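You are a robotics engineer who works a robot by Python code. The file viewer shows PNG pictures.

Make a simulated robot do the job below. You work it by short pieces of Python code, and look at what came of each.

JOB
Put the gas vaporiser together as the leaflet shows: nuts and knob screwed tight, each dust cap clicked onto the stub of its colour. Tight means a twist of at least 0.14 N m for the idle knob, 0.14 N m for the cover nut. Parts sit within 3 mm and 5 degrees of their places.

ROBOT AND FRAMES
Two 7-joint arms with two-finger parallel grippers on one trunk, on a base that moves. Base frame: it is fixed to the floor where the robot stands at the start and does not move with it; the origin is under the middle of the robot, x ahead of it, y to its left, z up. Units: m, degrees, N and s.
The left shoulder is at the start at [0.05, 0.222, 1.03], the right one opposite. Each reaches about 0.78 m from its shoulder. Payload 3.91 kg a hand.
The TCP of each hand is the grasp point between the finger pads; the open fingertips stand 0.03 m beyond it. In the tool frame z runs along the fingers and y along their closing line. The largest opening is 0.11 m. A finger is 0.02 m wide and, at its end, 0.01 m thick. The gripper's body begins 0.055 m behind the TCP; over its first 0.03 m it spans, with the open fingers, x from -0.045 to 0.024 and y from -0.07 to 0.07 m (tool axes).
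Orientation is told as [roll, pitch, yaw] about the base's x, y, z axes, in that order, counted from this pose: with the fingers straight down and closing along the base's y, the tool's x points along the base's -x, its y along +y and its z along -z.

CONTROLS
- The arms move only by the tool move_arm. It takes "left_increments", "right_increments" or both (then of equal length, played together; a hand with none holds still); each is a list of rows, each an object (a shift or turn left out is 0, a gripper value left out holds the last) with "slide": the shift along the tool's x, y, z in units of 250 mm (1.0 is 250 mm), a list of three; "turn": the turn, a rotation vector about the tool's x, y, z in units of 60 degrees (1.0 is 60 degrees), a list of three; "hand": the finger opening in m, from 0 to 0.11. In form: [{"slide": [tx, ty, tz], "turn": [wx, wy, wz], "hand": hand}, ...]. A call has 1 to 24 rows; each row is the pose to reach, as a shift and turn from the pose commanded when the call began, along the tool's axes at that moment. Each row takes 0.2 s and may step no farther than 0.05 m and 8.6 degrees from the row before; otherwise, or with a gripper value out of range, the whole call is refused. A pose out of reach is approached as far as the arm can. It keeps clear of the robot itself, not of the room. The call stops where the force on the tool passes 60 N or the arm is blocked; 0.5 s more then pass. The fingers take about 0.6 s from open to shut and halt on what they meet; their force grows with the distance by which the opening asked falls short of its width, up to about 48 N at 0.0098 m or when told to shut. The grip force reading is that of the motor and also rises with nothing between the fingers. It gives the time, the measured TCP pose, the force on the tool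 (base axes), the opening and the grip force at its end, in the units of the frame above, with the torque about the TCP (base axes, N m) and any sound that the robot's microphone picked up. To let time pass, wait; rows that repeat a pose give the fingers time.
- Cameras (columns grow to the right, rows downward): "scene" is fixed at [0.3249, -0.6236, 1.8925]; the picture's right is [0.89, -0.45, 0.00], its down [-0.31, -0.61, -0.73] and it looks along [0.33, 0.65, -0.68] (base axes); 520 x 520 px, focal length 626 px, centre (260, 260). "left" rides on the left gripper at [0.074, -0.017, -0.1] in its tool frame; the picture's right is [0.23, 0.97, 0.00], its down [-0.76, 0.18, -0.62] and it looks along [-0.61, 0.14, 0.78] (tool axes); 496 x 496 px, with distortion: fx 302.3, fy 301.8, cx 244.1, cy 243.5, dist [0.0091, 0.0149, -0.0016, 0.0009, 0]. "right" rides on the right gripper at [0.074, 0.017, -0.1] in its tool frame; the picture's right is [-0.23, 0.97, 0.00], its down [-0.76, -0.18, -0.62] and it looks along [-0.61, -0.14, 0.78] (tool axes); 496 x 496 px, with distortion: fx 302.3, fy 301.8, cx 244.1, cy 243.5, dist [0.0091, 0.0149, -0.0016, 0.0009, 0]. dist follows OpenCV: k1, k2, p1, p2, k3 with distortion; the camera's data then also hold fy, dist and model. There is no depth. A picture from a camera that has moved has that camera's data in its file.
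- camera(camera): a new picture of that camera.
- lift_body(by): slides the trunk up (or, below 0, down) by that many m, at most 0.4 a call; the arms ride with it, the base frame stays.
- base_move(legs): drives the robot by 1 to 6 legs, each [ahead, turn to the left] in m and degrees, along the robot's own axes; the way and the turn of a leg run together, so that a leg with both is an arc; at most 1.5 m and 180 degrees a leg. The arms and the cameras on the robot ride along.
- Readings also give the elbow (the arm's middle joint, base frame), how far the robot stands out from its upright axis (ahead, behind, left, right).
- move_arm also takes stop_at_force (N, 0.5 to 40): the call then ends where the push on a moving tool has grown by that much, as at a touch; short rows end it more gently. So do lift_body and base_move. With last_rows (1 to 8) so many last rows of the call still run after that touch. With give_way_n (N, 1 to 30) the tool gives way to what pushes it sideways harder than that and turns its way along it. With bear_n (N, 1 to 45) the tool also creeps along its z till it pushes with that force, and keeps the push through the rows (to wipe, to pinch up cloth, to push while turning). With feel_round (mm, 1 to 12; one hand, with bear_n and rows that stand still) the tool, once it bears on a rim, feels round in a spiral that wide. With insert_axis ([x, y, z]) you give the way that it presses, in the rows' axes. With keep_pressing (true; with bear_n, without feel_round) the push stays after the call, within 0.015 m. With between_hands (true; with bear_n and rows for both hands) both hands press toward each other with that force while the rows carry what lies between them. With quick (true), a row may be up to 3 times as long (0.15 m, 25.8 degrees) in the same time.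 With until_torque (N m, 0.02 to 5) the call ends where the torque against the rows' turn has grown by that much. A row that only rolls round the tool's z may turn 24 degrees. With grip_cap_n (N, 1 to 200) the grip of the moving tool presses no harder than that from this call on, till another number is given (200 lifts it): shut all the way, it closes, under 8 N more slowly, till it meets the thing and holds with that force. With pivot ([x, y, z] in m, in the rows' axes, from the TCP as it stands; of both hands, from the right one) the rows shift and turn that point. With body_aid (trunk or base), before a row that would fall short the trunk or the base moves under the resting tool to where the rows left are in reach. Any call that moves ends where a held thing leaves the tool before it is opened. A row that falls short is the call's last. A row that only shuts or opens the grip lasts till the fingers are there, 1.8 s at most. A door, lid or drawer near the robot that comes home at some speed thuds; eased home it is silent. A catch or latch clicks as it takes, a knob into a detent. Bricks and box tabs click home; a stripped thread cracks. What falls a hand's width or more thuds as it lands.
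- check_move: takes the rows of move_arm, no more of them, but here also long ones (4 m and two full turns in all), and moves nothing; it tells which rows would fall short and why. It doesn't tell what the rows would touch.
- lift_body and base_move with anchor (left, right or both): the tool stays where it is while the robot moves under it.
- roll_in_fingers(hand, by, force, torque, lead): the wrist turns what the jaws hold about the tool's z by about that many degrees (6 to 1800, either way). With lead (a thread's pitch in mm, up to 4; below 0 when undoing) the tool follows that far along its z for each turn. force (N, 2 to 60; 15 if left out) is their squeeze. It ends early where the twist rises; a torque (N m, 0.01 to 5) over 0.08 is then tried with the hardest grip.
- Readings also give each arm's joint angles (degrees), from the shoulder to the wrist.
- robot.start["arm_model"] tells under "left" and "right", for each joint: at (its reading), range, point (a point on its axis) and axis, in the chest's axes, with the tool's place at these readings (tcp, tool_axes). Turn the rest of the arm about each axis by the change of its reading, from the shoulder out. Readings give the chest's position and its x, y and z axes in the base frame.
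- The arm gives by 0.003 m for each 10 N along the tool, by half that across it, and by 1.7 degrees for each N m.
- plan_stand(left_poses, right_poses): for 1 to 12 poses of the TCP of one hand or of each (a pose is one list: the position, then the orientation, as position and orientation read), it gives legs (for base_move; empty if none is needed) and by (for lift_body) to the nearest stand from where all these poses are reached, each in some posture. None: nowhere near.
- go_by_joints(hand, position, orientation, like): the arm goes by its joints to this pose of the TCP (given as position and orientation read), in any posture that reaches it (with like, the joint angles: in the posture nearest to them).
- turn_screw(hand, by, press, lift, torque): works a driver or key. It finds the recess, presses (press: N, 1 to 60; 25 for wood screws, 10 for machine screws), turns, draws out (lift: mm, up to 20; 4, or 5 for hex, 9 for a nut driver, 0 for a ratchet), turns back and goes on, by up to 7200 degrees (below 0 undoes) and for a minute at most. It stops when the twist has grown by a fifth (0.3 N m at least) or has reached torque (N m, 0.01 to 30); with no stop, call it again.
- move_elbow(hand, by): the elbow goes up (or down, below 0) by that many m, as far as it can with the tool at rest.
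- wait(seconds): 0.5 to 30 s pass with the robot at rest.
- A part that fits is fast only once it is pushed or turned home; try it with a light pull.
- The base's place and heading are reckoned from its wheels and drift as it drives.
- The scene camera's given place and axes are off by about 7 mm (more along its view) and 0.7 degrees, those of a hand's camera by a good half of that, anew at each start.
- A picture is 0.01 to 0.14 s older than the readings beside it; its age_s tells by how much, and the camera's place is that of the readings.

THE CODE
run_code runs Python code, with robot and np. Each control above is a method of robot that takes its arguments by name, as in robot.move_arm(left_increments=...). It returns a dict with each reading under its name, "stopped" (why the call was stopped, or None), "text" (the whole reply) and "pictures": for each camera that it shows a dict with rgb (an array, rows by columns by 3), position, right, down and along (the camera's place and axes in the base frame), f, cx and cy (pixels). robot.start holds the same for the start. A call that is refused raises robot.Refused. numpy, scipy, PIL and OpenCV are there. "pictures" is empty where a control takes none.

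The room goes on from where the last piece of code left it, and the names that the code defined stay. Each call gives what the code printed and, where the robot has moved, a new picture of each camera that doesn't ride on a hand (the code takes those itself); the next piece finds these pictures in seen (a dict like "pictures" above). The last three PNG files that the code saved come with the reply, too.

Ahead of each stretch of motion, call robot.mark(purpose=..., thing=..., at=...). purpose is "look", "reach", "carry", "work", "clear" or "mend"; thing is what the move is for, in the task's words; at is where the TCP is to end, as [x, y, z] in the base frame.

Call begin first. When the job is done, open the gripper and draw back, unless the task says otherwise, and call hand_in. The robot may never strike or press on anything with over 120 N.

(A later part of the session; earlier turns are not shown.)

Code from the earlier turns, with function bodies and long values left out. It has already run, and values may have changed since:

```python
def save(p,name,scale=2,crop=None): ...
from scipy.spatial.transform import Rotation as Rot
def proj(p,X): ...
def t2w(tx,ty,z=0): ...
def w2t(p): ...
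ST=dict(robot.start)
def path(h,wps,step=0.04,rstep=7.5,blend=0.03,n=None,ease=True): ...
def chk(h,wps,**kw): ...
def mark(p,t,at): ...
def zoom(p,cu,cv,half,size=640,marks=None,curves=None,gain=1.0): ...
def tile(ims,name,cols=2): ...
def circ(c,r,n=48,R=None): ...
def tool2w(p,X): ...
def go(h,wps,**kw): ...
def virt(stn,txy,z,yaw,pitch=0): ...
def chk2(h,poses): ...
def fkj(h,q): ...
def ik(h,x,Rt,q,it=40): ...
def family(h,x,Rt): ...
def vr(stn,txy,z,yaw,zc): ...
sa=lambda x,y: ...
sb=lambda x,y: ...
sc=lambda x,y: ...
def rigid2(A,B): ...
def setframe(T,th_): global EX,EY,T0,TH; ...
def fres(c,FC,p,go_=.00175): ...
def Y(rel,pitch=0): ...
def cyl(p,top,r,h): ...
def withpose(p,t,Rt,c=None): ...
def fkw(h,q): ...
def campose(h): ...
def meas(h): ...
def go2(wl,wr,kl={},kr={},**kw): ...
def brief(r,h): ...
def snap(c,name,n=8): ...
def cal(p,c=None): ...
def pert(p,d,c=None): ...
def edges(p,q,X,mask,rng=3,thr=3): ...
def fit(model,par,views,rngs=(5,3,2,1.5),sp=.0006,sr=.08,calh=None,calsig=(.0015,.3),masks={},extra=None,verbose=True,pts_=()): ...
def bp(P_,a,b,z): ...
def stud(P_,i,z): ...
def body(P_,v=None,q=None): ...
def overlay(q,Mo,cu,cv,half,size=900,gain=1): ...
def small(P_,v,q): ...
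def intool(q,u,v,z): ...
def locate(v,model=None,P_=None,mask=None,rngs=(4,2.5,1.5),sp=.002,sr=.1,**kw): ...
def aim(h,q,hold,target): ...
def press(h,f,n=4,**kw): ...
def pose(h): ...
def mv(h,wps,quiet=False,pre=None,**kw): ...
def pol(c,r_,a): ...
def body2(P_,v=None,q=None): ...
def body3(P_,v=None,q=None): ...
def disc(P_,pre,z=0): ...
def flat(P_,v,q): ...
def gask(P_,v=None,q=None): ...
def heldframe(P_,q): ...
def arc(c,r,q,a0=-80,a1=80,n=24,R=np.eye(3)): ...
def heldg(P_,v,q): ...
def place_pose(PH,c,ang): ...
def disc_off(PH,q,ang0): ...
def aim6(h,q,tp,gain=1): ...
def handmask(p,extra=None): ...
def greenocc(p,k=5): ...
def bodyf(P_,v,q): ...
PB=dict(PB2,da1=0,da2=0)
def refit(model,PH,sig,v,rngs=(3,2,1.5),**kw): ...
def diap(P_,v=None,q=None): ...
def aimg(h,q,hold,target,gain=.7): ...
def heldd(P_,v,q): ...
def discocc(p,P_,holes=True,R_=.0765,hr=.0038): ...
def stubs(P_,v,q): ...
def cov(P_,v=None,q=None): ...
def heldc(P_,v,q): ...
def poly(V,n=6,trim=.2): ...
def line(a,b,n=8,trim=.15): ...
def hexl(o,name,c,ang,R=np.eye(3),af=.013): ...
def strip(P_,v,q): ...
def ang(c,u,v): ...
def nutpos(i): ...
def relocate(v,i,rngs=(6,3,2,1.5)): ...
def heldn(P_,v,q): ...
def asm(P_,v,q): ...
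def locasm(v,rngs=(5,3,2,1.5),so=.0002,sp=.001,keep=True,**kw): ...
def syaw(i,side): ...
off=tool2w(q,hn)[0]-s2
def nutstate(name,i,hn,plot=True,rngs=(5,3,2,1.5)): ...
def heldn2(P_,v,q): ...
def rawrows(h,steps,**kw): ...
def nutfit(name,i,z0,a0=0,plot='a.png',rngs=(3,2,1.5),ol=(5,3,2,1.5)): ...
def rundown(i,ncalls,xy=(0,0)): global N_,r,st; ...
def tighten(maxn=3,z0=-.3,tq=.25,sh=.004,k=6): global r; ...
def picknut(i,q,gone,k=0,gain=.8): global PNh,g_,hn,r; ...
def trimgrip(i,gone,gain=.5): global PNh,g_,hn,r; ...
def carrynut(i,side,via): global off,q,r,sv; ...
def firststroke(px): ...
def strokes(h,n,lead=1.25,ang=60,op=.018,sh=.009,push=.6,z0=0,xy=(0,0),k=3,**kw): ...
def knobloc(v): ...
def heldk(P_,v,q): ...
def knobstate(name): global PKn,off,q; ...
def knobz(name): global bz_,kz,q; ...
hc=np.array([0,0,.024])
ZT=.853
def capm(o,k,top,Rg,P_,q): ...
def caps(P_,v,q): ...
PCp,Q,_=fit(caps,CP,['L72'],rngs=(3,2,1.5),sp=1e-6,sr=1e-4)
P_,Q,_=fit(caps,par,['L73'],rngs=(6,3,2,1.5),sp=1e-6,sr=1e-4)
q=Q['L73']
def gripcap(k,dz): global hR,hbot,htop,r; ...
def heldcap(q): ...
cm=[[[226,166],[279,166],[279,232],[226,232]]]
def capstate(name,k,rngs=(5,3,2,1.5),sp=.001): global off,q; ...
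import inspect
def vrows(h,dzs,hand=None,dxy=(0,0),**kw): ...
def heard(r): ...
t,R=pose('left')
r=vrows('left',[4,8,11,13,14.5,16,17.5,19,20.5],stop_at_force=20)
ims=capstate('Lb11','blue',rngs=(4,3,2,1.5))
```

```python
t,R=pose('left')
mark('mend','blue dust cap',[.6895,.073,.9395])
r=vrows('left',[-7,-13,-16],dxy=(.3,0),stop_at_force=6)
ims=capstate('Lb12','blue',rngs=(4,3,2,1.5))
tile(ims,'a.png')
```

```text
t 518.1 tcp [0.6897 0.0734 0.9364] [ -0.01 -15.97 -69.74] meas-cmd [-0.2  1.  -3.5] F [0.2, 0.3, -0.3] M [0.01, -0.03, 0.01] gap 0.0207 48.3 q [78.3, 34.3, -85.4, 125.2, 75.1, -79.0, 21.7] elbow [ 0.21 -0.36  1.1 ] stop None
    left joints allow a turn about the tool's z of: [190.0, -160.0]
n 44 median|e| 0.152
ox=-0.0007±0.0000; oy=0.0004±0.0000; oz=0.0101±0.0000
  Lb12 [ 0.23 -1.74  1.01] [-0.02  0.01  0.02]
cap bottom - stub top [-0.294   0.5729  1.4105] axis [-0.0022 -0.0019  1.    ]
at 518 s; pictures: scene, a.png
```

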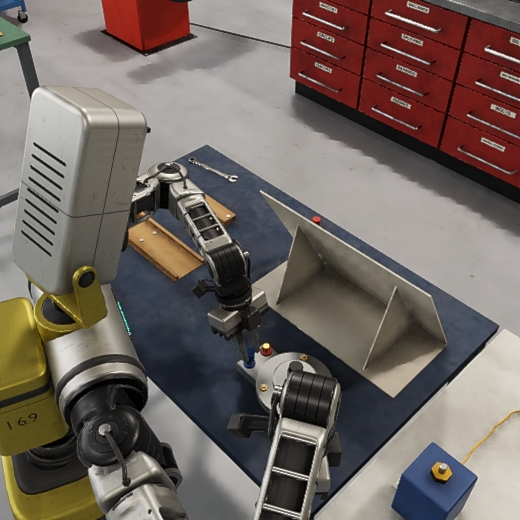

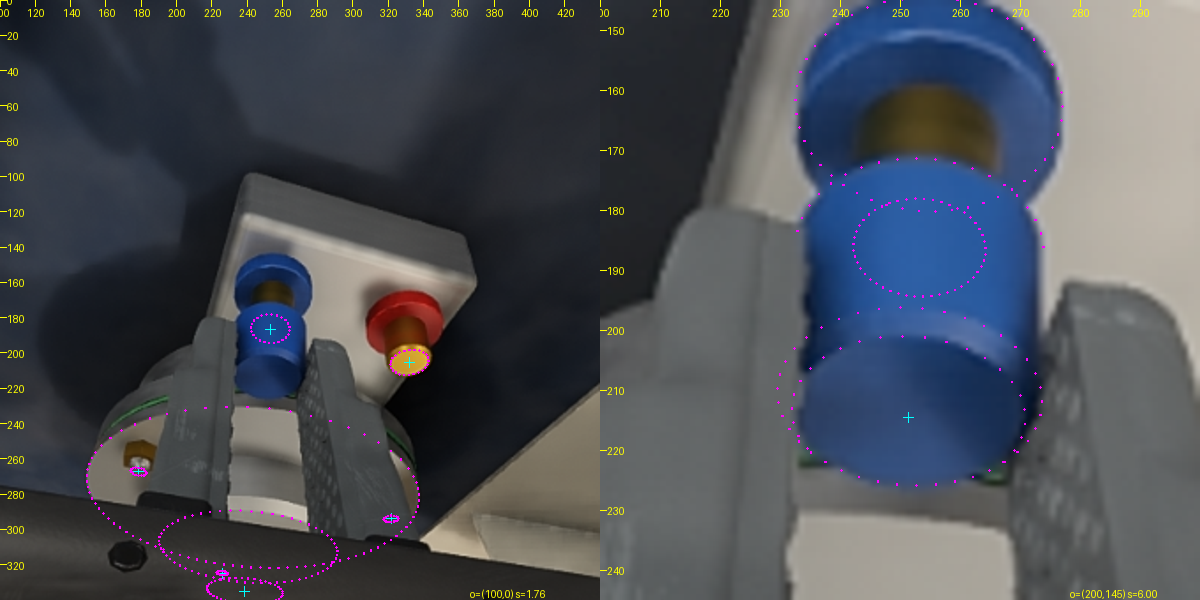

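```python
mark('work','blue dust cap',[.6895,.073,.9222])
r=vrows('left',[-3,-6,-9,-12,-14.5,-16.5,-18.5,-20,-21.5,-23,-24.5,-26,-27.5],dxy=(0,-.3),stop_at_force=22)
print(heard(r))
ims=capstate('Lb13','blue',rngs=(4,3,2,1.5))
tile(ims,'a.png')
```

```text
t 521.2 tcp [0.6901 0.0727 0.9225] [  0.43 -15.68 -69.94]  F [-1.0, 4.7, 1.1] M [0.14, -0.17, -0.04] gap 0.0207 47.8 q [76.6, 34.0, -86.7, 124.8, 72.4, -78.4, 21.6] elbow [ 0.22 -0.37  1.09] stop stopped in row 13 (left hand): the force on the tool changed by as much as was asked; the commanded pose now lies on the row's line, as far along as the tool got
    left joints allow a turn about the tool's z of: [200.0, -170.0]
    heard: snap
    stopped in row 13 (left hand): the force on the tool changed by as much as was asked; the commanded pose now lies on the row's line, as far along as the tool got
['heard: snap']
n 37 median|e| 0.121
ox=-0.0007±0.0000; oy=0.0004±0.0000; oz=0.0101±0.0000
  Lb13 [-0.36 -0.99  0.67] [-0.03  0.02  0.02]
cap bottom - stub top [ -0.2614   0.8389 -12.8468] axis [-0.0072 -0.0091  0.9999]
at 521 s; pictures: scene, a.png
```

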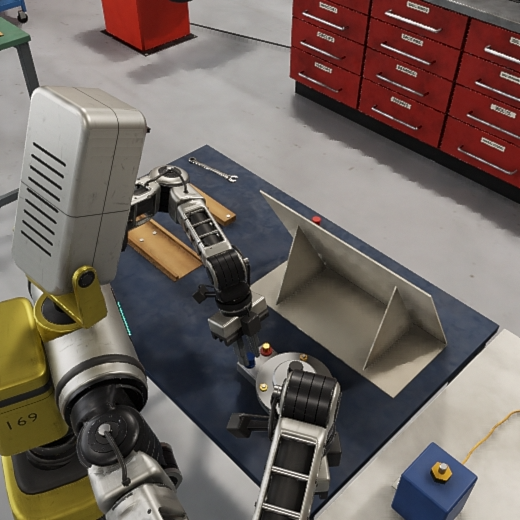

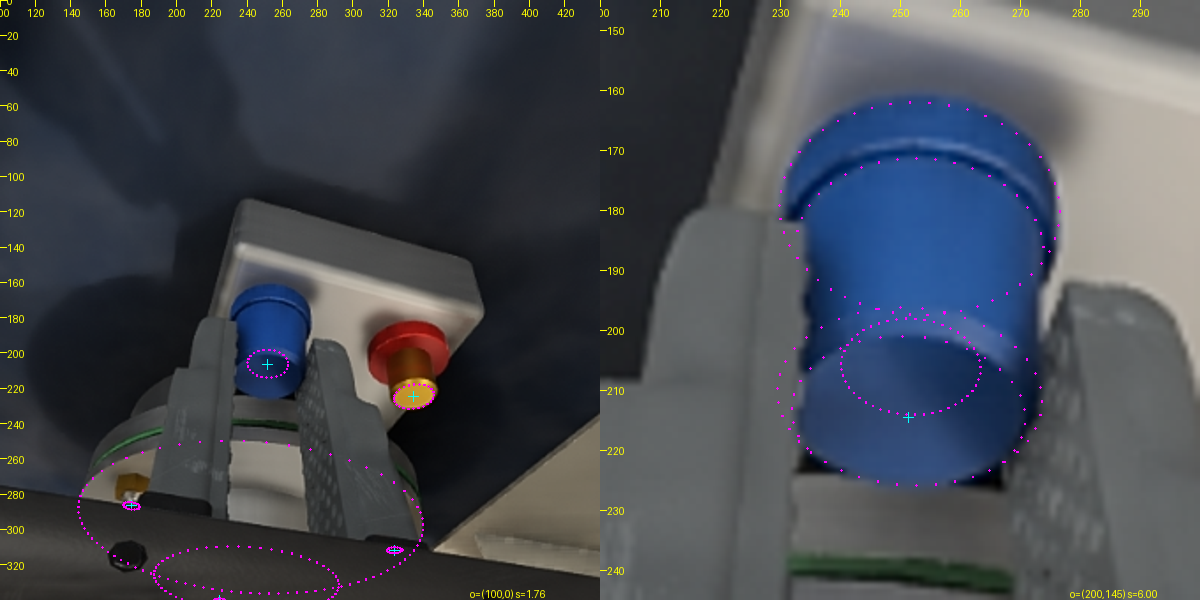

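```python
t,R=pose('left')
mark('work','blue dust cap',t+[0,0,.001])
r=vrows('left',[.4,.8,1.2,1.6,2.0,2.4,2.8],stop_at_force=3)
print(heard(r))
ims=capstate('Lb14','blue',rngs=(3,2,1.5))
tile(ims,'a.png')
```

```text
t 523.2 tcp [0.69   0.0724 0.9226] [  0.64 -15.69 -70.06]  F [-0.4, -0.7, -0.5] M [0.04, -0.15, -0.01] gap 0.0207 48.2 q [76.6, 33.9, -86.7, 124.9, 72.2, -78.5, 21.7] elbow [ 0.22 -0.37  1.09] stop stopped in row 7 (left hand): the force on the tool changed by as much as was asked; the commanded pose now lies on the row's line, as far along as the tool got
    left joints allow a turn about the tool's z of: [200.0, -170.0]
    stopped in row 7 (left hand): the force on the tool changed by as much as was asked; the commanded pose now lies on the row's line, as far along as the tool got
[]
n 36 median|e| 0.097
ox=-0.0007±0.0000; oy=0.0004±0.0000; oz=0.0101±0.0000
  Lb14 [-0.22 -0.94  0.36] [-0.02  0.01  0.01]
cap bottom - stub top [ -0.086    0.6616 -12.9753] axis [-0.0108 -0.0103  0.9999]
at 523 s; pictures: scene, a.png
```

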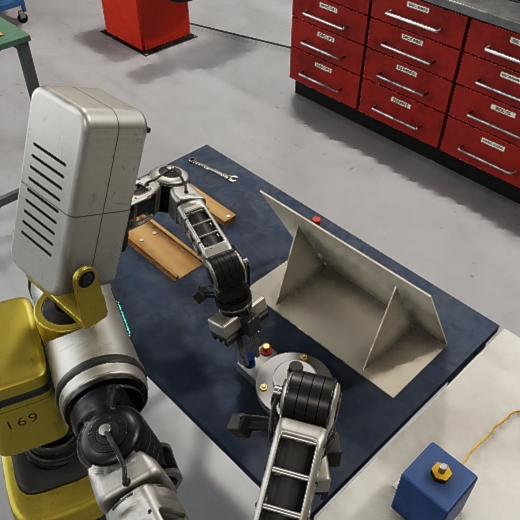

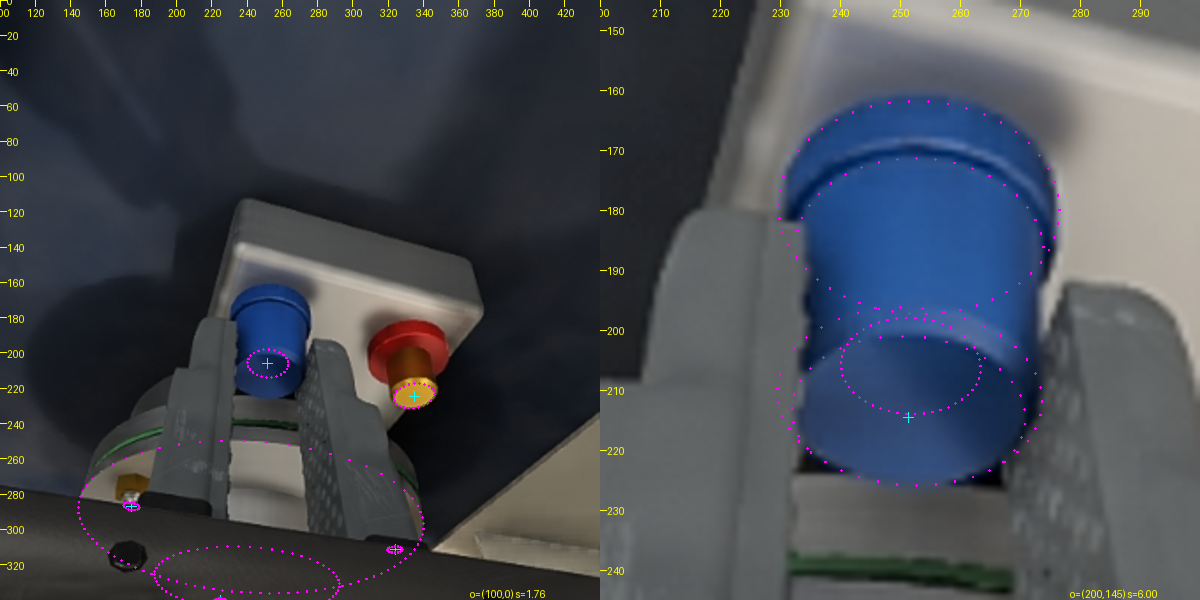

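```python
t,R=pose('left');print(w2t(t),w2t(body(PB)['red']),w2t(body(PB)['blue']))
Rc=Y(-20,-29);cr=np.array([PCp['rx'],PCp['ry'],ZT+.0135]);tgc=cr-Rc@np.array(hc);print(hc,tgc,w2t(tgc))
W=[(t+[0,0,.045],None,.036),(t2w(.19,-.58,.985),None,None),(t2w(.35,-.33,1.02),None,None),(tgc+[0,0,.05],Rc,.045)]
_=chk('left',W)
print(ST['robot x, y, heading'])
```

```text
[ 0.1337 -0.6933  0.9226] [ 0.1792 -0.7008  0.9004] [ 0.1332 -0.6991  0.9004]
[0.    0.    0.024] [1.0303 0.4259 0.8875] [ 0.5732 -0.4751  0.8875]
rows 23
every row is in reach
[0.3529, 0.0394, -0.8]
at 523 s; pictures: scene
```

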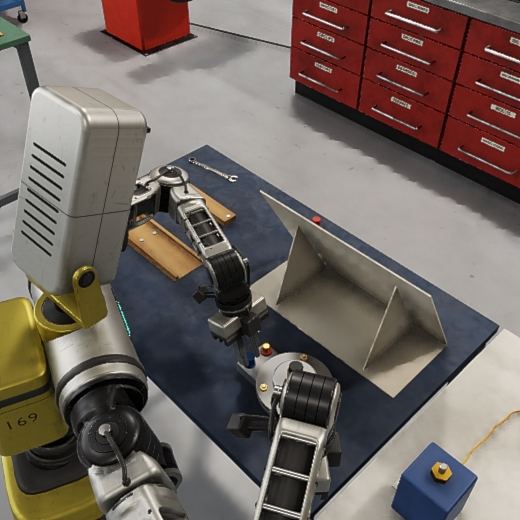

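```python
def boxp(x,y,z,n=5): return np.array([[a,b,c] for a in np.linspace(*x,n) for b in np.linspace(*y,n) for c in np.linspace(*z,n)])
HP=np.vstack([boxp((-.01,.01),(-.04,.04),(-.055,.03)),boxp((-.045,.024),(-.07,.07),(-.11,-.055),7),boxp((.05,.10),(-.045,.012),(-.13,-.08)),boxp((-.045,.045),(-.045,.045),(-.29,-.11),7)])
PAN=np.array([t2w(.484+(.336-.484)*f,ty,.853+(1.11-.853)*f) for f in np.linspace(0,1,40) for ty in np.linspace(-.52,-.9,50)])
from scipy.spatial import cKDTree
KT=cKDTree(PAN)
def clr(W,**kw):
    pl=path('left',W,**kw);d=[KT.query(p+HP@R.T)[0].min() for p,R,g in pl];print(np.round(np.array(d)*1000).astype(int))
t,R=pose('left')
W=[(t+[0,0,.04],None,.036),(t2w(.17,-.58,.985),Y(-82,-17),None),(t2w(.33,-.38,1.0),Y(-52,-22),None),(t2w(.5,-.41,.975),Y(-30,-27),.045),(tgc+[0,0,.05],Rc,.045)]
clr(W);_=chk('left',W)
clr(W+[(tgc,Rc,None)]);_=chk('left',W+[(tgc,Rc,None)])
p=snap('scene','S_',4)
overlay(p,{'pan':np.vstack([PAN[::50],PAN[-50:]]),'c':circ(cr,.011)},320,250,110,700).save('a.png')
```

```text
[142 130 117 104  86  64  48  58  79  93  98  83  65  63  73  71  63  61
  48]
rows 19
every row is in reach
[142 130 116 103  85  62  48  60  81  94  96  79  63  65  74  69  63  55
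  44  41]
rows 20
every row is in reach
at 523 s; pictures: scene, a.png
```

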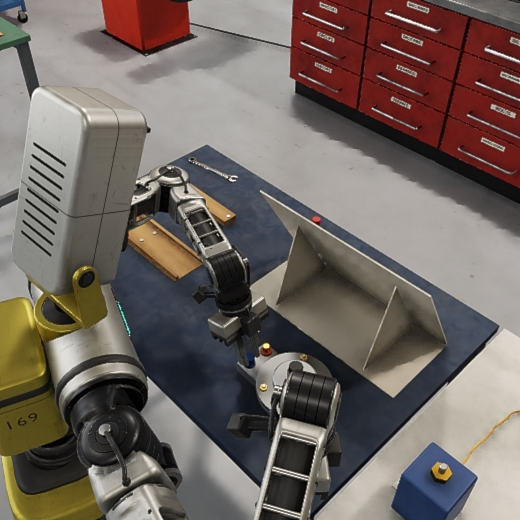

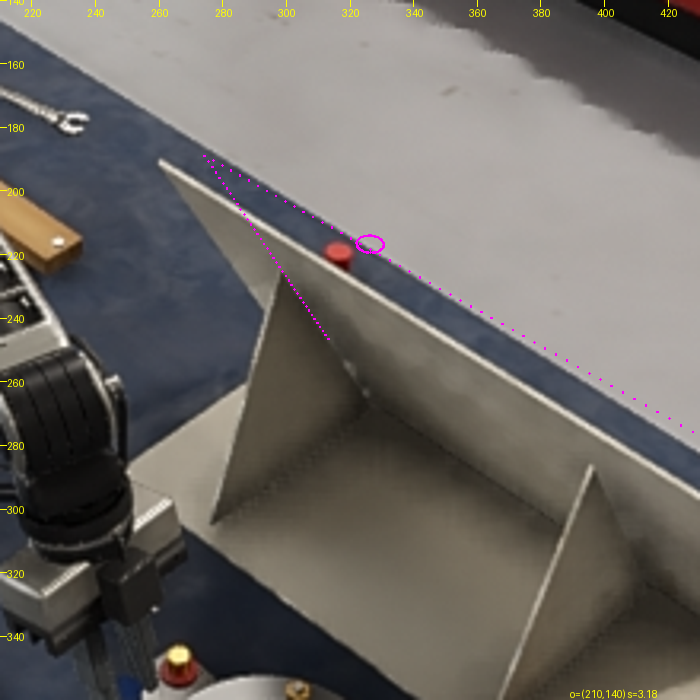

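```python
print(proj(p,body(PB)['red']))
W=[(t+[0,0,.04],None,.036),(t2w(.15,-.56,.985),Y(-82,-17),None),(t2w(.30,-.37,1.0),Y(-55,-22),None),(t2w(.5,-.40,.975),Y(-30,-27),.045),(tgc+[0,0,.045],Rc,.045)]
clr(W);_=chk('left',W)
```

```text
[[285.6435 342.6481]]
[142 134 127 121 112  93  76  79  97 116 124 110  85  71  72  82  77  65
  61  47]
rows 20
every row is in reach
at 523 s; pictures: scene
```

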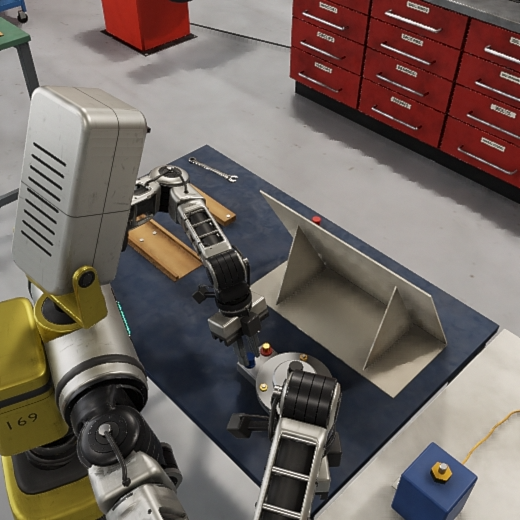

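```python
t,R=pose('left')
mark('clear','blue dust cap',t+[0,0,.03])
r=go('left',[(t+[0,0,.03],None,.036)],pre=[((0,0,0),.036)],step=.02);print(heard(r))
p=snap('left','Lb15');ims=[zoom(p,270,170,110,600)]
mark('reach','red dust cap',tgc)
r=go('left',W[1:]);print(heard(r))
p=snap('left','Lr1');p['gam']=.7;p['caps']='r'
ims.append(overlay(p,caps(PCp,'Lr1',p),248,248,248,600,1.3));tile(ims,'a.png')
```

```text
t 524.7 tcp [0.6902 0.071  0.9528] [  0.06 -15.97 -69.88] meas-cmd [ 0.2 -1.4  0.2] F [0.5, -0.4, 0.4] M [0.0, -0.01, -0.01] gap 0.0356 0.0 q [79.6, 33.7, -83.3, 125.4, 77.4, -80.9, 22.0] elbow [ 0.22 -0.37  1.11] stop None
    left joints allow a turn about the tool's z of: [190.0, -160.0]
[]
t 529.0 tcp [1.0332 0.4275 0.9277] [ -0.82 -28.5   -0.01] meas-cmd [ 2.9  1.5 -4.7] F [-0.1, 0.3, 0.4] M [0.01, -0.02, 0.0] gap 0.0447 0.0 q [79.8, 36.0, -78.0, 37.3, 80.4, -58.5, 1.3] elbow [ 0.22 -0.36  1.11] stop None
    left joints allow a turn about the tool's z of: [170.0, -170.0]
[]
at 529 s; pictures: scene, a.png
```

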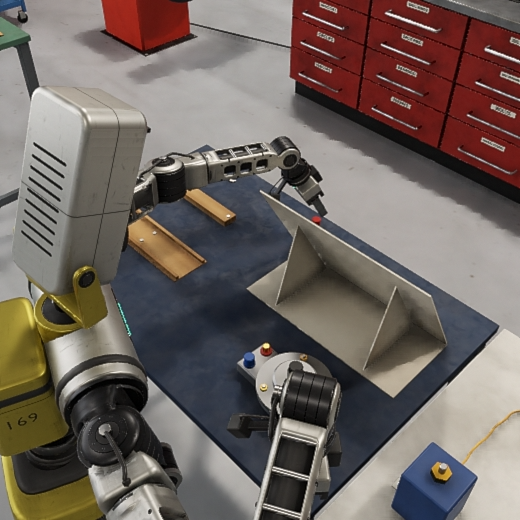

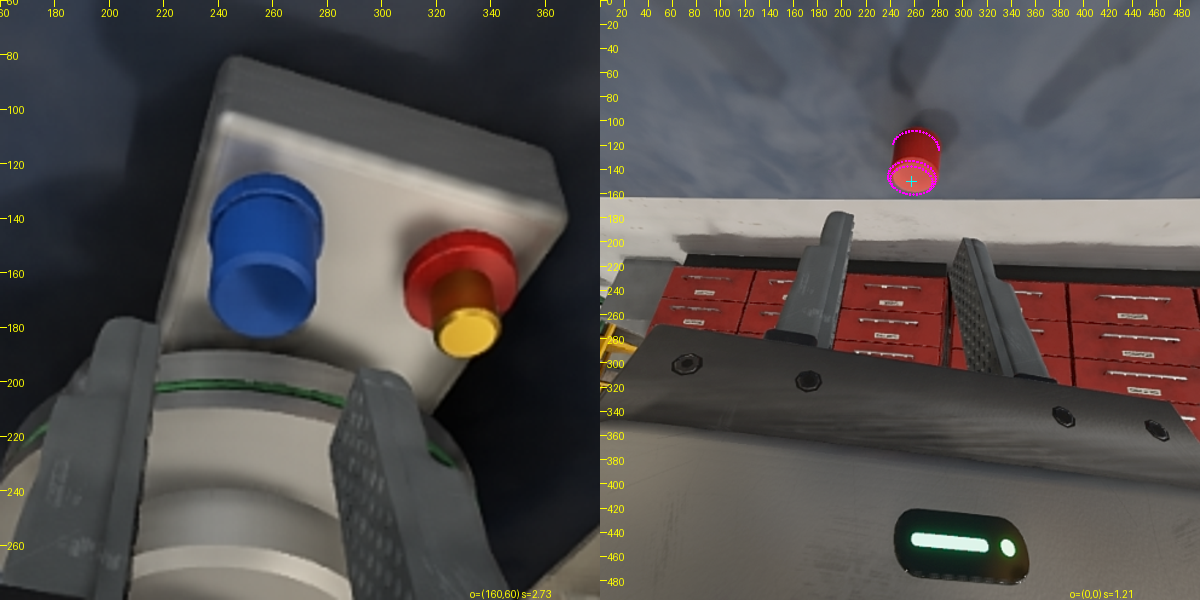

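```python
def fitred(name):
    global P_,q
    par={k:(x,0) for k,x in PCp.items()};par.update(rx=(PCp['rx'],.003),ry=(PCp['ry'],.003),zt=(ZT,.002))
    P_,Q,_=fit(caps,par,[name],rngs=(6,3,2,1.5),sp=1e-6,sr=1e-4);q=Q[name]
    print('hc - target',(tool2w(q,hc)[0]-[P_['rx'],P_['ry'],P_['zt']+.0135])*1000)
    c=proj(q,np.array([P_['rx'],P_['ry'],P_['zt']+.01]))[0]
    return overlay(q,caps(P_,name,q),int(c[0]),int(c[1]),60,700,1.2)
fitred('Lr1').save('a.png')
```

```text
n 124 median|e| 0.12
rx=1.0402±0.0004; ry=0.4265±0.0001; zt=0.8524±0.0004
  Lr1 [ 0. -0.  0.] [-0.  0. -0.]
hc - target [ 4.4638  0.6057 40.7354]
at 529 s; pictures: a.png
```

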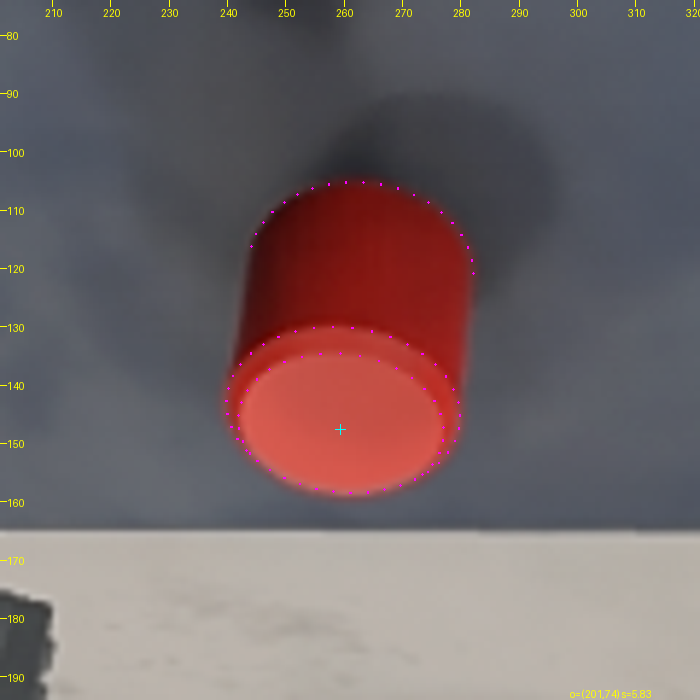

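```python
tg=aimg('left',q,hc,[P_['rx'],P_['ry'],P_['zt']+.0135+.003],.8)
mark('reach','red dust cap',tgc)
r=go('left',[(tg,None,.036)],step=.012,stop_at_force=6)
p=snap('left','Lr2');p['gam']=.7;p['caps']='r'
fitred('Lr2').save('a.png')
```

```text
t 530.9 tcp [1.0266 0.4238 0.8885] [ -0.79 -28.45  -0.03] meas-cmd [-0.1 -1.6 -6.3] F [-0.6, -0.1, -0.1] M [-0.02, 0.0, -0.03] gap 0.0357 0.0 q [75.3, 36.4, -77.6, 38.7, 79.4, -54.6, 2.5] elbow [ 0.21 -0.35  1.09] stop None
    left joints allow a turn about the tool's z of: [170.0, -170.0]
n 123 median|e| 0.132
rx=1.0408±0.0004; ry=0.4259±0.0001; zt=0.8512±0.0003
  Lr2 [0. 0. 0.] [-0.  0.  0.]
hc - target [-2.8141 -2.4445  2.7267]
at 531 s; pictures: scene, a.png
```

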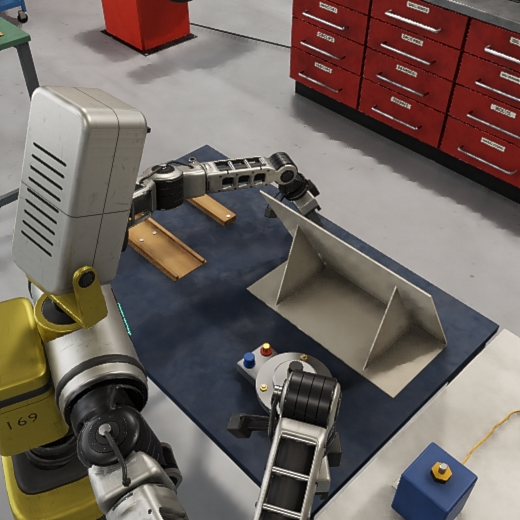

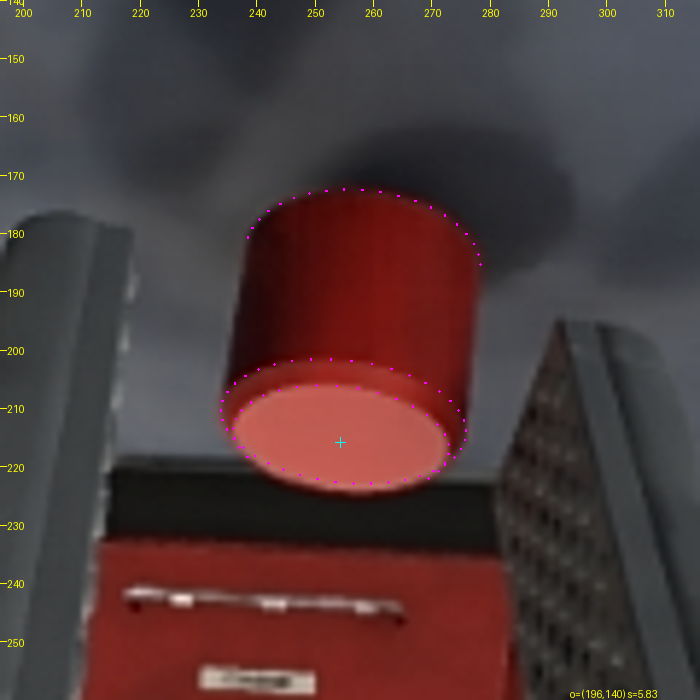

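```python
t,R=pose('left');d=R.T@np.array([1.8,1.6,-1.8])
mark('reach','red dust cap',meas('left')[0]+[.002,.002,-.002])
r=rawrows('left',[(d[2],0,.03,d[:2]),(d[2],0,0.0,d[:2])]);print(heard(r))
p=snap('left','Lr3');p['gam']=.7;p['caps']='r'
im=fitred('Lr3');Mo=caps(P_,'Lr3',q)
htop=q['R'].T@(Mo['r']-q['tcp']);hR=q['R'].T;hbot=htop-hR[:,2]*PCp['h'];print('top',htop*1000,'bottom',hbot*1000,'axis',hR[:,2])
im.save('a.png')
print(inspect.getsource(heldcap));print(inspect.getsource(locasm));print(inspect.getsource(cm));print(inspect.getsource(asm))
```

```text
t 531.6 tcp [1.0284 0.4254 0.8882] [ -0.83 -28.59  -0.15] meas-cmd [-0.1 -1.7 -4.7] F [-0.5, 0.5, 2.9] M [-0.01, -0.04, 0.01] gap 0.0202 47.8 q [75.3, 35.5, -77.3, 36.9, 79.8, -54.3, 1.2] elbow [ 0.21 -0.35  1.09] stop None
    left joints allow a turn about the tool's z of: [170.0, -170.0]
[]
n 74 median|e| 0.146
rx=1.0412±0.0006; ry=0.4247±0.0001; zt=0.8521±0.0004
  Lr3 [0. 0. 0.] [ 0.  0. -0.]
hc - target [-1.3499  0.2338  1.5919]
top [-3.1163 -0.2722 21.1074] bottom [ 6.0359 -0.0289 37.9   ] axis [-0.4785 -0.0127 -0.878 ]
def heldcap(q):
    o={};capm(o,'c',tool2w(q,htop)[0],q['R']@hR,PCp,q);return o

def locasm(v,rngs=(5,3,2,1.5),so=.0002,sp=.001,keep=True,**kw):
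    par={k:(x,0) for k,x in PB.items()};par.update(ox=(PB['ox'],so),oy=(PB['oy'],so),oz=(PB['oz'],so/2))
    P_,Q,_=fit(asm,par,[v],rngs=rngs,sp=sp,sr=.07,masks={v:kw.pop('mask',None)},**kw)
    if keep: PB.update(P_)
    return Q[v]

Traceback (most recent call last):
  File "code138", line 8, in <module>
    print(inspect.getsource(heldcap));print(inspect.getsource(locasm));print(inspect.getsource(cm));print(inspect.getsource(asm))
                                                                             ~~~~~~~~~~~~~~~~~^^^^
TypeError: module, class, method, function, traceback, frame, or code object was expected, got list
at 532 s; pictures: scene, a.png
```

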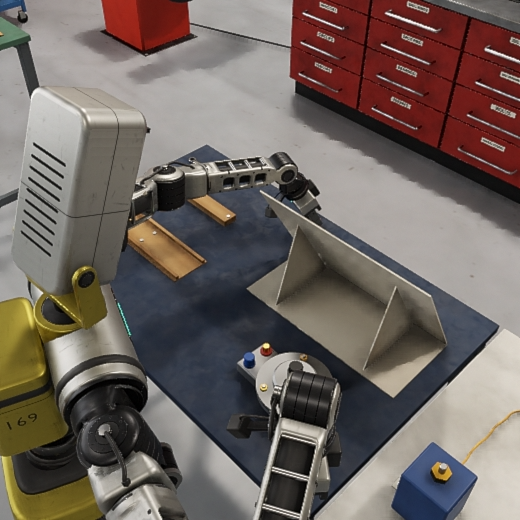

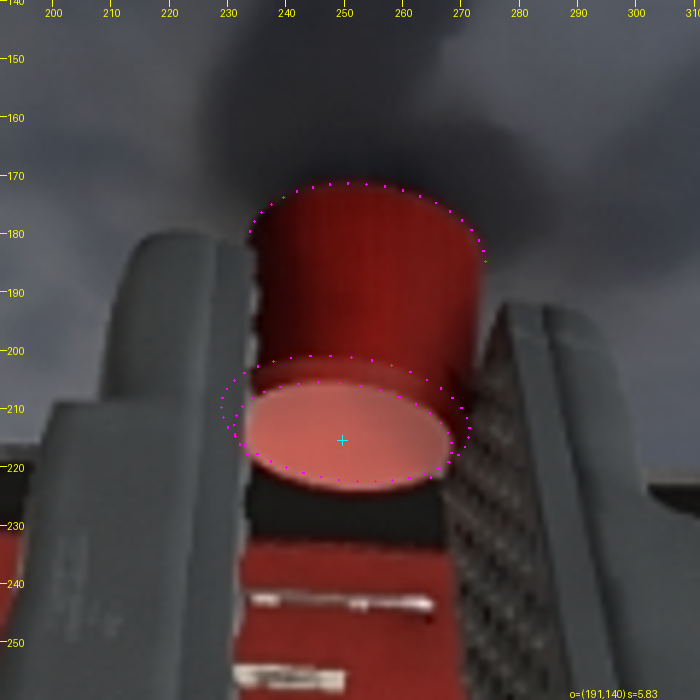

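```python
ax=np.array([hR[0,2],0,hR[2,2]]);ax/=np.linalg.norm(ax);mid=(htop+hbot)/2
pit=np.degrees(np.arcsin(ax[0]));Rp=Y(-90,pit);print(pit,Rp@ax)
hR=Rp.T;htop=mid+ax*PCp['h']/2;hbot=mid-ax*PCp['h']/2
tgr=body(PB)['red']-Rp@hbot;print(tgr,w2t(tgr))
t,R=pose('left')
W=[(t+[0,0,.035],None,None),(t2w(.49,-.40,.97),Y(-30,pit),None),(t2w(.29,-.37,.985),Y(-55,pit),None),(t2w(.16,-.54,.98),Y(-82,pit),None),(tgr+[0,0,.04],Rp,None),(tgr+[0,0,.025],Rp,None)]
clr(W);_=chk('left',W+[(tgr-[0,0,.02],Rp,None)])
print(cm)
```

```text
-28.590974843001327 [-0.  0.  1.]
[0.7312 0.0928 0.9366] [ 0.1794 -0.6879  0.9366]
[ 46  62  60  73  77  69  75  97 126 141 131 111  95  93 101 105  99  94
  90  92]
rows 21
every row is in reach
[[[226, 166], [279, 166], [279, 232], [226, 232]]]
at 532 s; pictures: scene
```

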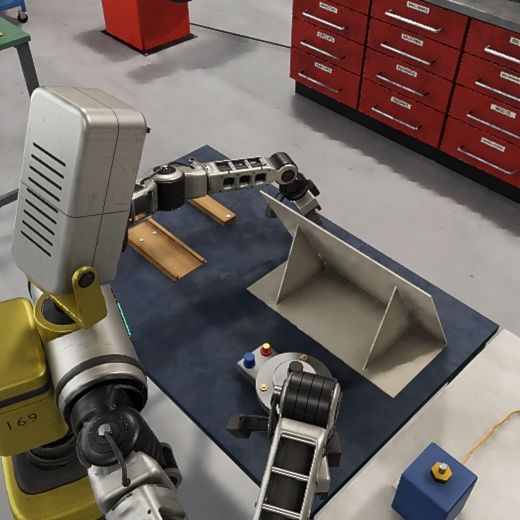

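```python
mark('carry','red dust cap',tgr)
r=go('left',W,blend=.02);print(heard(r))
p=snap('left','Lr4');p['nost']=[]
tile([overlay(p,asm(PB,'Lr4',p),230,170,170,600),overlay(p,heldcap(p),250,185,60,600,1.3)],'a.png')
```

```text
t 536.0 tcp [0.7299 0.0951 0.9614] [ -0.9  -28.73 -69.88] meas-cmd [-1.3  2.3 -0.2] F [0.4, 0.1, -0.7] M [0.02, -0.02, -0.01] gap 0.0202 48.0 q [75.6, 45.6, -79.4, 124.1, 78.6, -67.2, 8.4] elbow [ 0.2  -0.31  1.1 ] stop None
    left joints allow a turn about the tool's z of: [180.0, -180.0]
[]
at 536 s; pictures: scene, a.png
```

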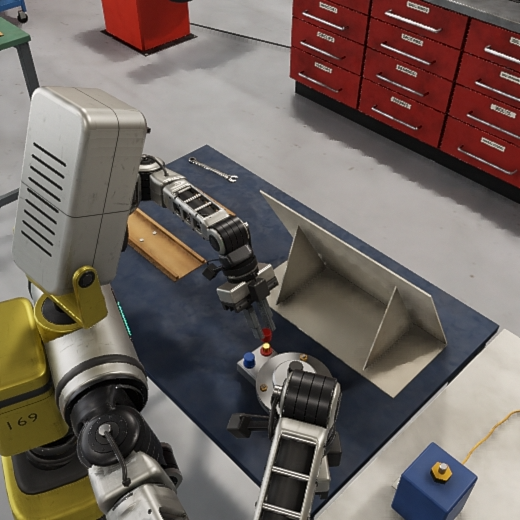

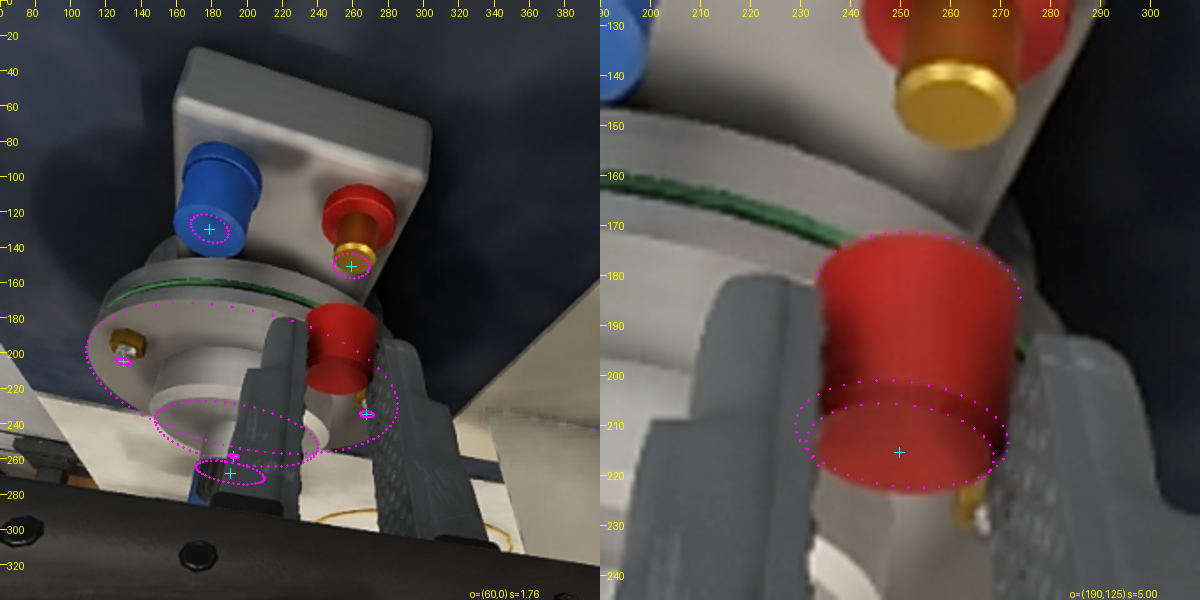

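```python
print(list(stubs(PB,'Lr4',p).keys()))
asm0=asm
def asm(P_,v,q):
    o=asm0(P_,v,q);B=body(P_)
    for k in list(o):
        if k.startswith('blue'): o.pop(k)
    for k in('blue','red'): o[k+'ring']=arc(B[k]-[0,0,P_['hr']],P_['rr'],q,-80,80,24)
    return o
def st2(name,rngs,sp=.002):
    global q,off
    q=locasm(name,rngs=rngs,so=.00002,sp=sp,mask=cm);s=body(PB)['red'];off=tool2w(q,hbot)[0]-s;print('cap bottom - stub top',off*1000,'axis',q['R']@hR[:,2])
    c=proj(q,s)[0]
    return [overlay(q,asm(PB,name,q),210,int(c[1])+20,120,700),overlay(q,dict(heldcap(q),s=circ(s,.0059),ring=circ(s-[0,0,PB['hr']],PB['rr'])),255,170,65,700,1.3)]
tile(st2('Lr4',(7,4,3,2,1.5)),'a.png')
```

```text
['blue', 'red', 'bluering', 'redring', 'stud0', 'stud1', 'stud2', 'bluetop', 'redtop', 'st0', 'st1', 'st2']
n 244 median|e| 0.266
ox=-0.0007±0.0000; oy=0.0004±0.0000; oz=0.0101±0.0000
  Lr4 [ 0.25 -2.25  0.84] [-0.01 -0.01  0.01]
cap bottom - stub top [-1.4899 -0.242  25.7021] axis [0.0119 0.0071 0.9999]
at 536 s; pictures: a.png
```

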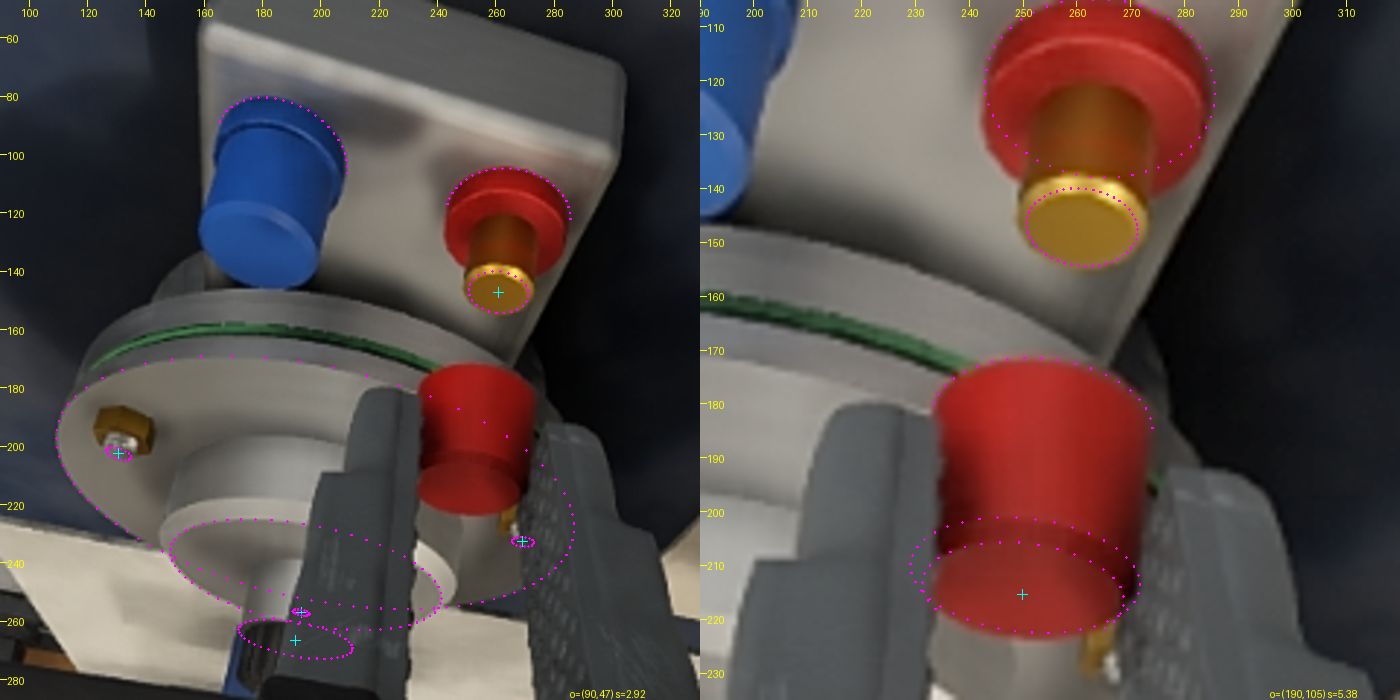

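```python
a=q['R']@hR[:,2];dR=Rot.from_rotvec(np.cross(a,[0,0,1])*.7).as_matrix()
t,R=pose('left');s=body(PB)['red']
tg=aimg('left',q,hbot,s+[0,0,.005],.6)+R@hbot-dR@R@hbot
mark('carry','red dust cap',tgr+[0,0,.004])
r=go('left',[(tg,dR@R,None)],step=.01,stop_at_force=6)
asm1=asm
def asm(P_,v,q):
    o=asm1(P_,v,q)
    for k in('dome','boss','bossc'): o.pop(k)
    return o
p=snap('left','Lr5');p['nost']=[]
tile(st2('Lr5',(6,4,3,2,1.5)),'a.png')
```

```text
t 537.5 tcp [0.7319 0.0929 0.9403] [ -0.25 -28.61 -70.22] meas-cmd [ 0.1  0.1 -0.6] F [-0.1, 1.1, -0.6] M [-0.03, 0.01, 0.01] gap 0.0202 48.3 q [73.2, 45.0, -81.1, 123.3, 74.7, -65.5, 8.2] elbow [ 0.2  -0.31  1.09] stop None
    left joints allow a turn about the tool's z of: [180.0, -170.0]
n 182 median|e| 0.218
ox=-0.0007±0.0000; oy=0.0004±0.0000; oz=0.0101±0.0000
  Lr5 [ 0.12 -2.26  0.33] [ 0.05 -0.03  0.  ]
cap bottom - stub top [ 0.7262 -2.1831  4.0532] axis [0.0029 0.0008 1.    ]
at 537 s; pictures: scene, a.png
```

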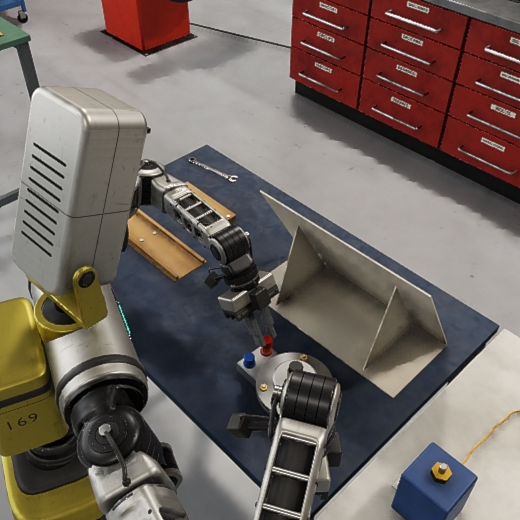

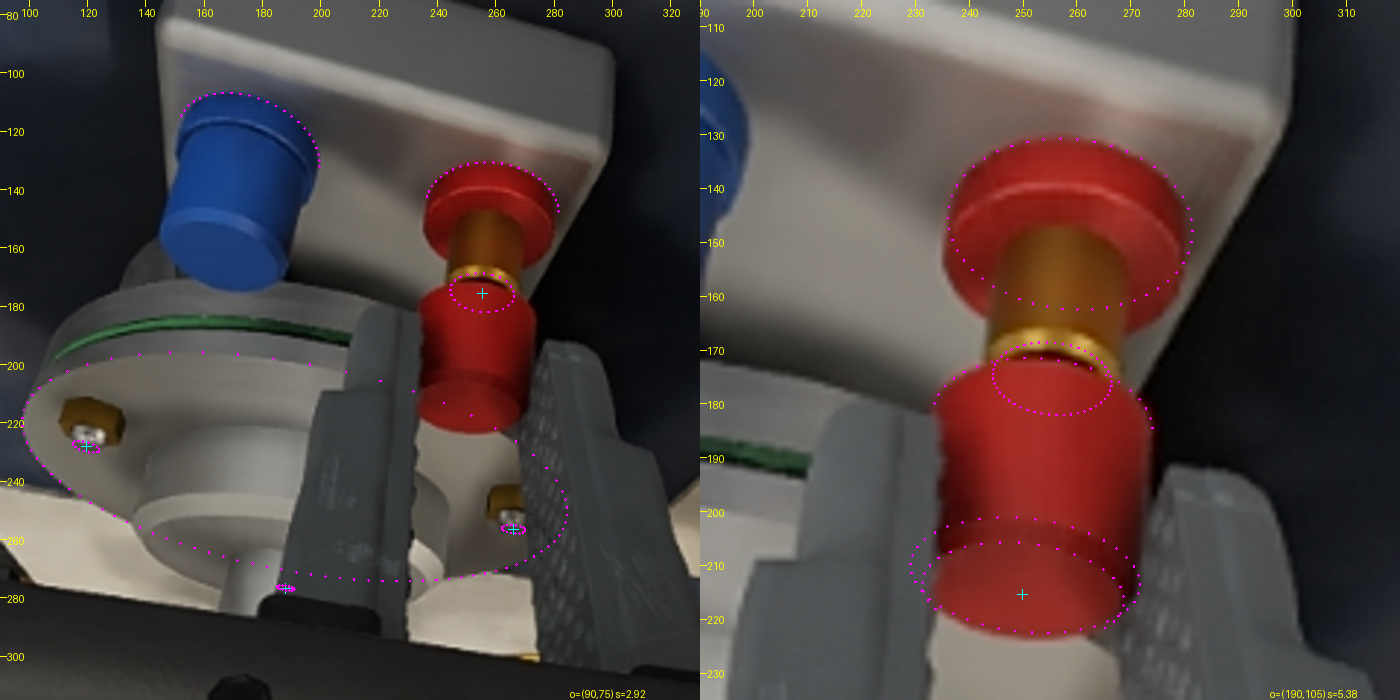

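```python
mark('carry','red dust cap',tgr+[0,.002,-.002])
r=vrows('left',[-1,-2.5,-4,-6],dxy=(-.5,1.7),stop_at_force=6)
p=snap('left','Lr6');p['nost']=[]
tile(st2('Lr6',(6,4,3,2,1.5)),'a.png')
```

```text
t 538.6 tcp [0.7316 0.0934 0.9361] [ -0.22 -28.7  -70.22] meas-cmd [ 0.3 -1.1  1.2] F [0.4, 0.1, 2.1] M [0.03, 0.01, 0.01] gap 0.0202 47.6 q [73.6, 45.2, -82.4, 123.3, 74.3, -64.4, 8.3] elbow [ 0.2  -0.31  1.09] stop None
    left joints allow a turn about the tool's z of: [180.0, -170.0]
n 184 median|e| 0.213
ox=-0.0007±0.0000; oy=0.0004±0.0000; oz=0.0101±0.0000
  Lr6 [-0.11 -2.61  0.53] [ 0.05 -0.03 -0.  ]
cap bottom - stub top [ 0.1687 -2.1089  0.0795] axis [0.0019 0.0019 1.    ]
at 539 s; pictures: scene, a.png
```

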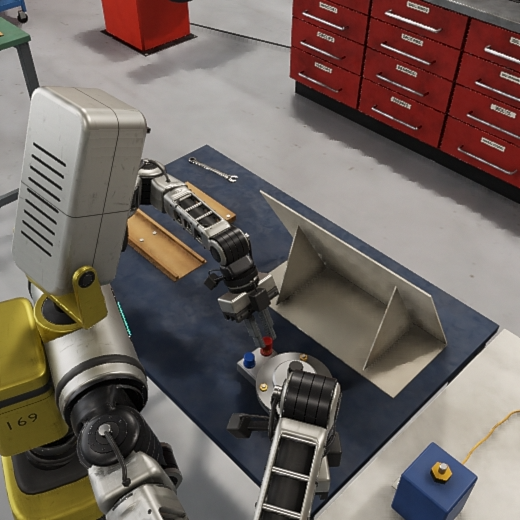

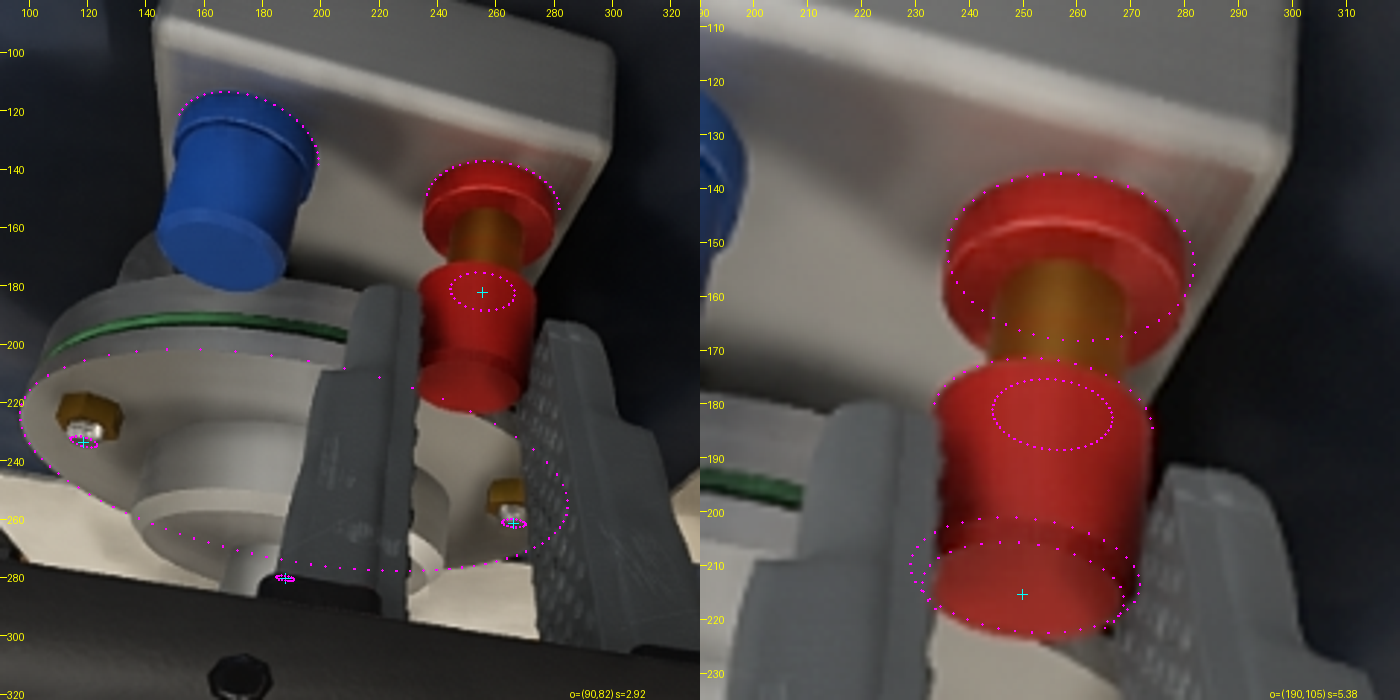

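```python
mark('carry','red dust cap',tgr+[0,.0025,-.002])
r=vrows('left',[.2,0,0],dxy=(0,2.0))
p=snap('left','Lr7');p['nost']=[]
tile(st2('Lr7',(6,4,3,2,1.5)),'a.png')
```

```text
t 539.3 tcp [0.7311 0.0957 0.9349] [ -0.26 -28.61 -70.19] meas-cmd [-0.2 -0.8  0. ] F [-0.1, 0.1, -0.1] M [-0.03, 0.0, -0.02] gap 0.0202 48.3 q [73.4, 45.6, -82.4, 123.4, 74.4, -64.3, 8.0] elbow [ 0.2  -0.31  1.09] stop None
    left joints allow a turn about the tool's z of: [180.0, -170.0]
n 185 median|e| 0.184
ox=-0.0007±0.0000; oy=0.0004±0.0000; oz=0.0101±0.0000
  Lr7 [ 0.1  -2.68  0.54] [ 0.04 -0.01  0.02]
cap bottom - stub top [-0.1379  0.1916 -1.1237] axis [0.0035 0.0009 1.    ]
at 539 s; pictures: scene, a.png
```

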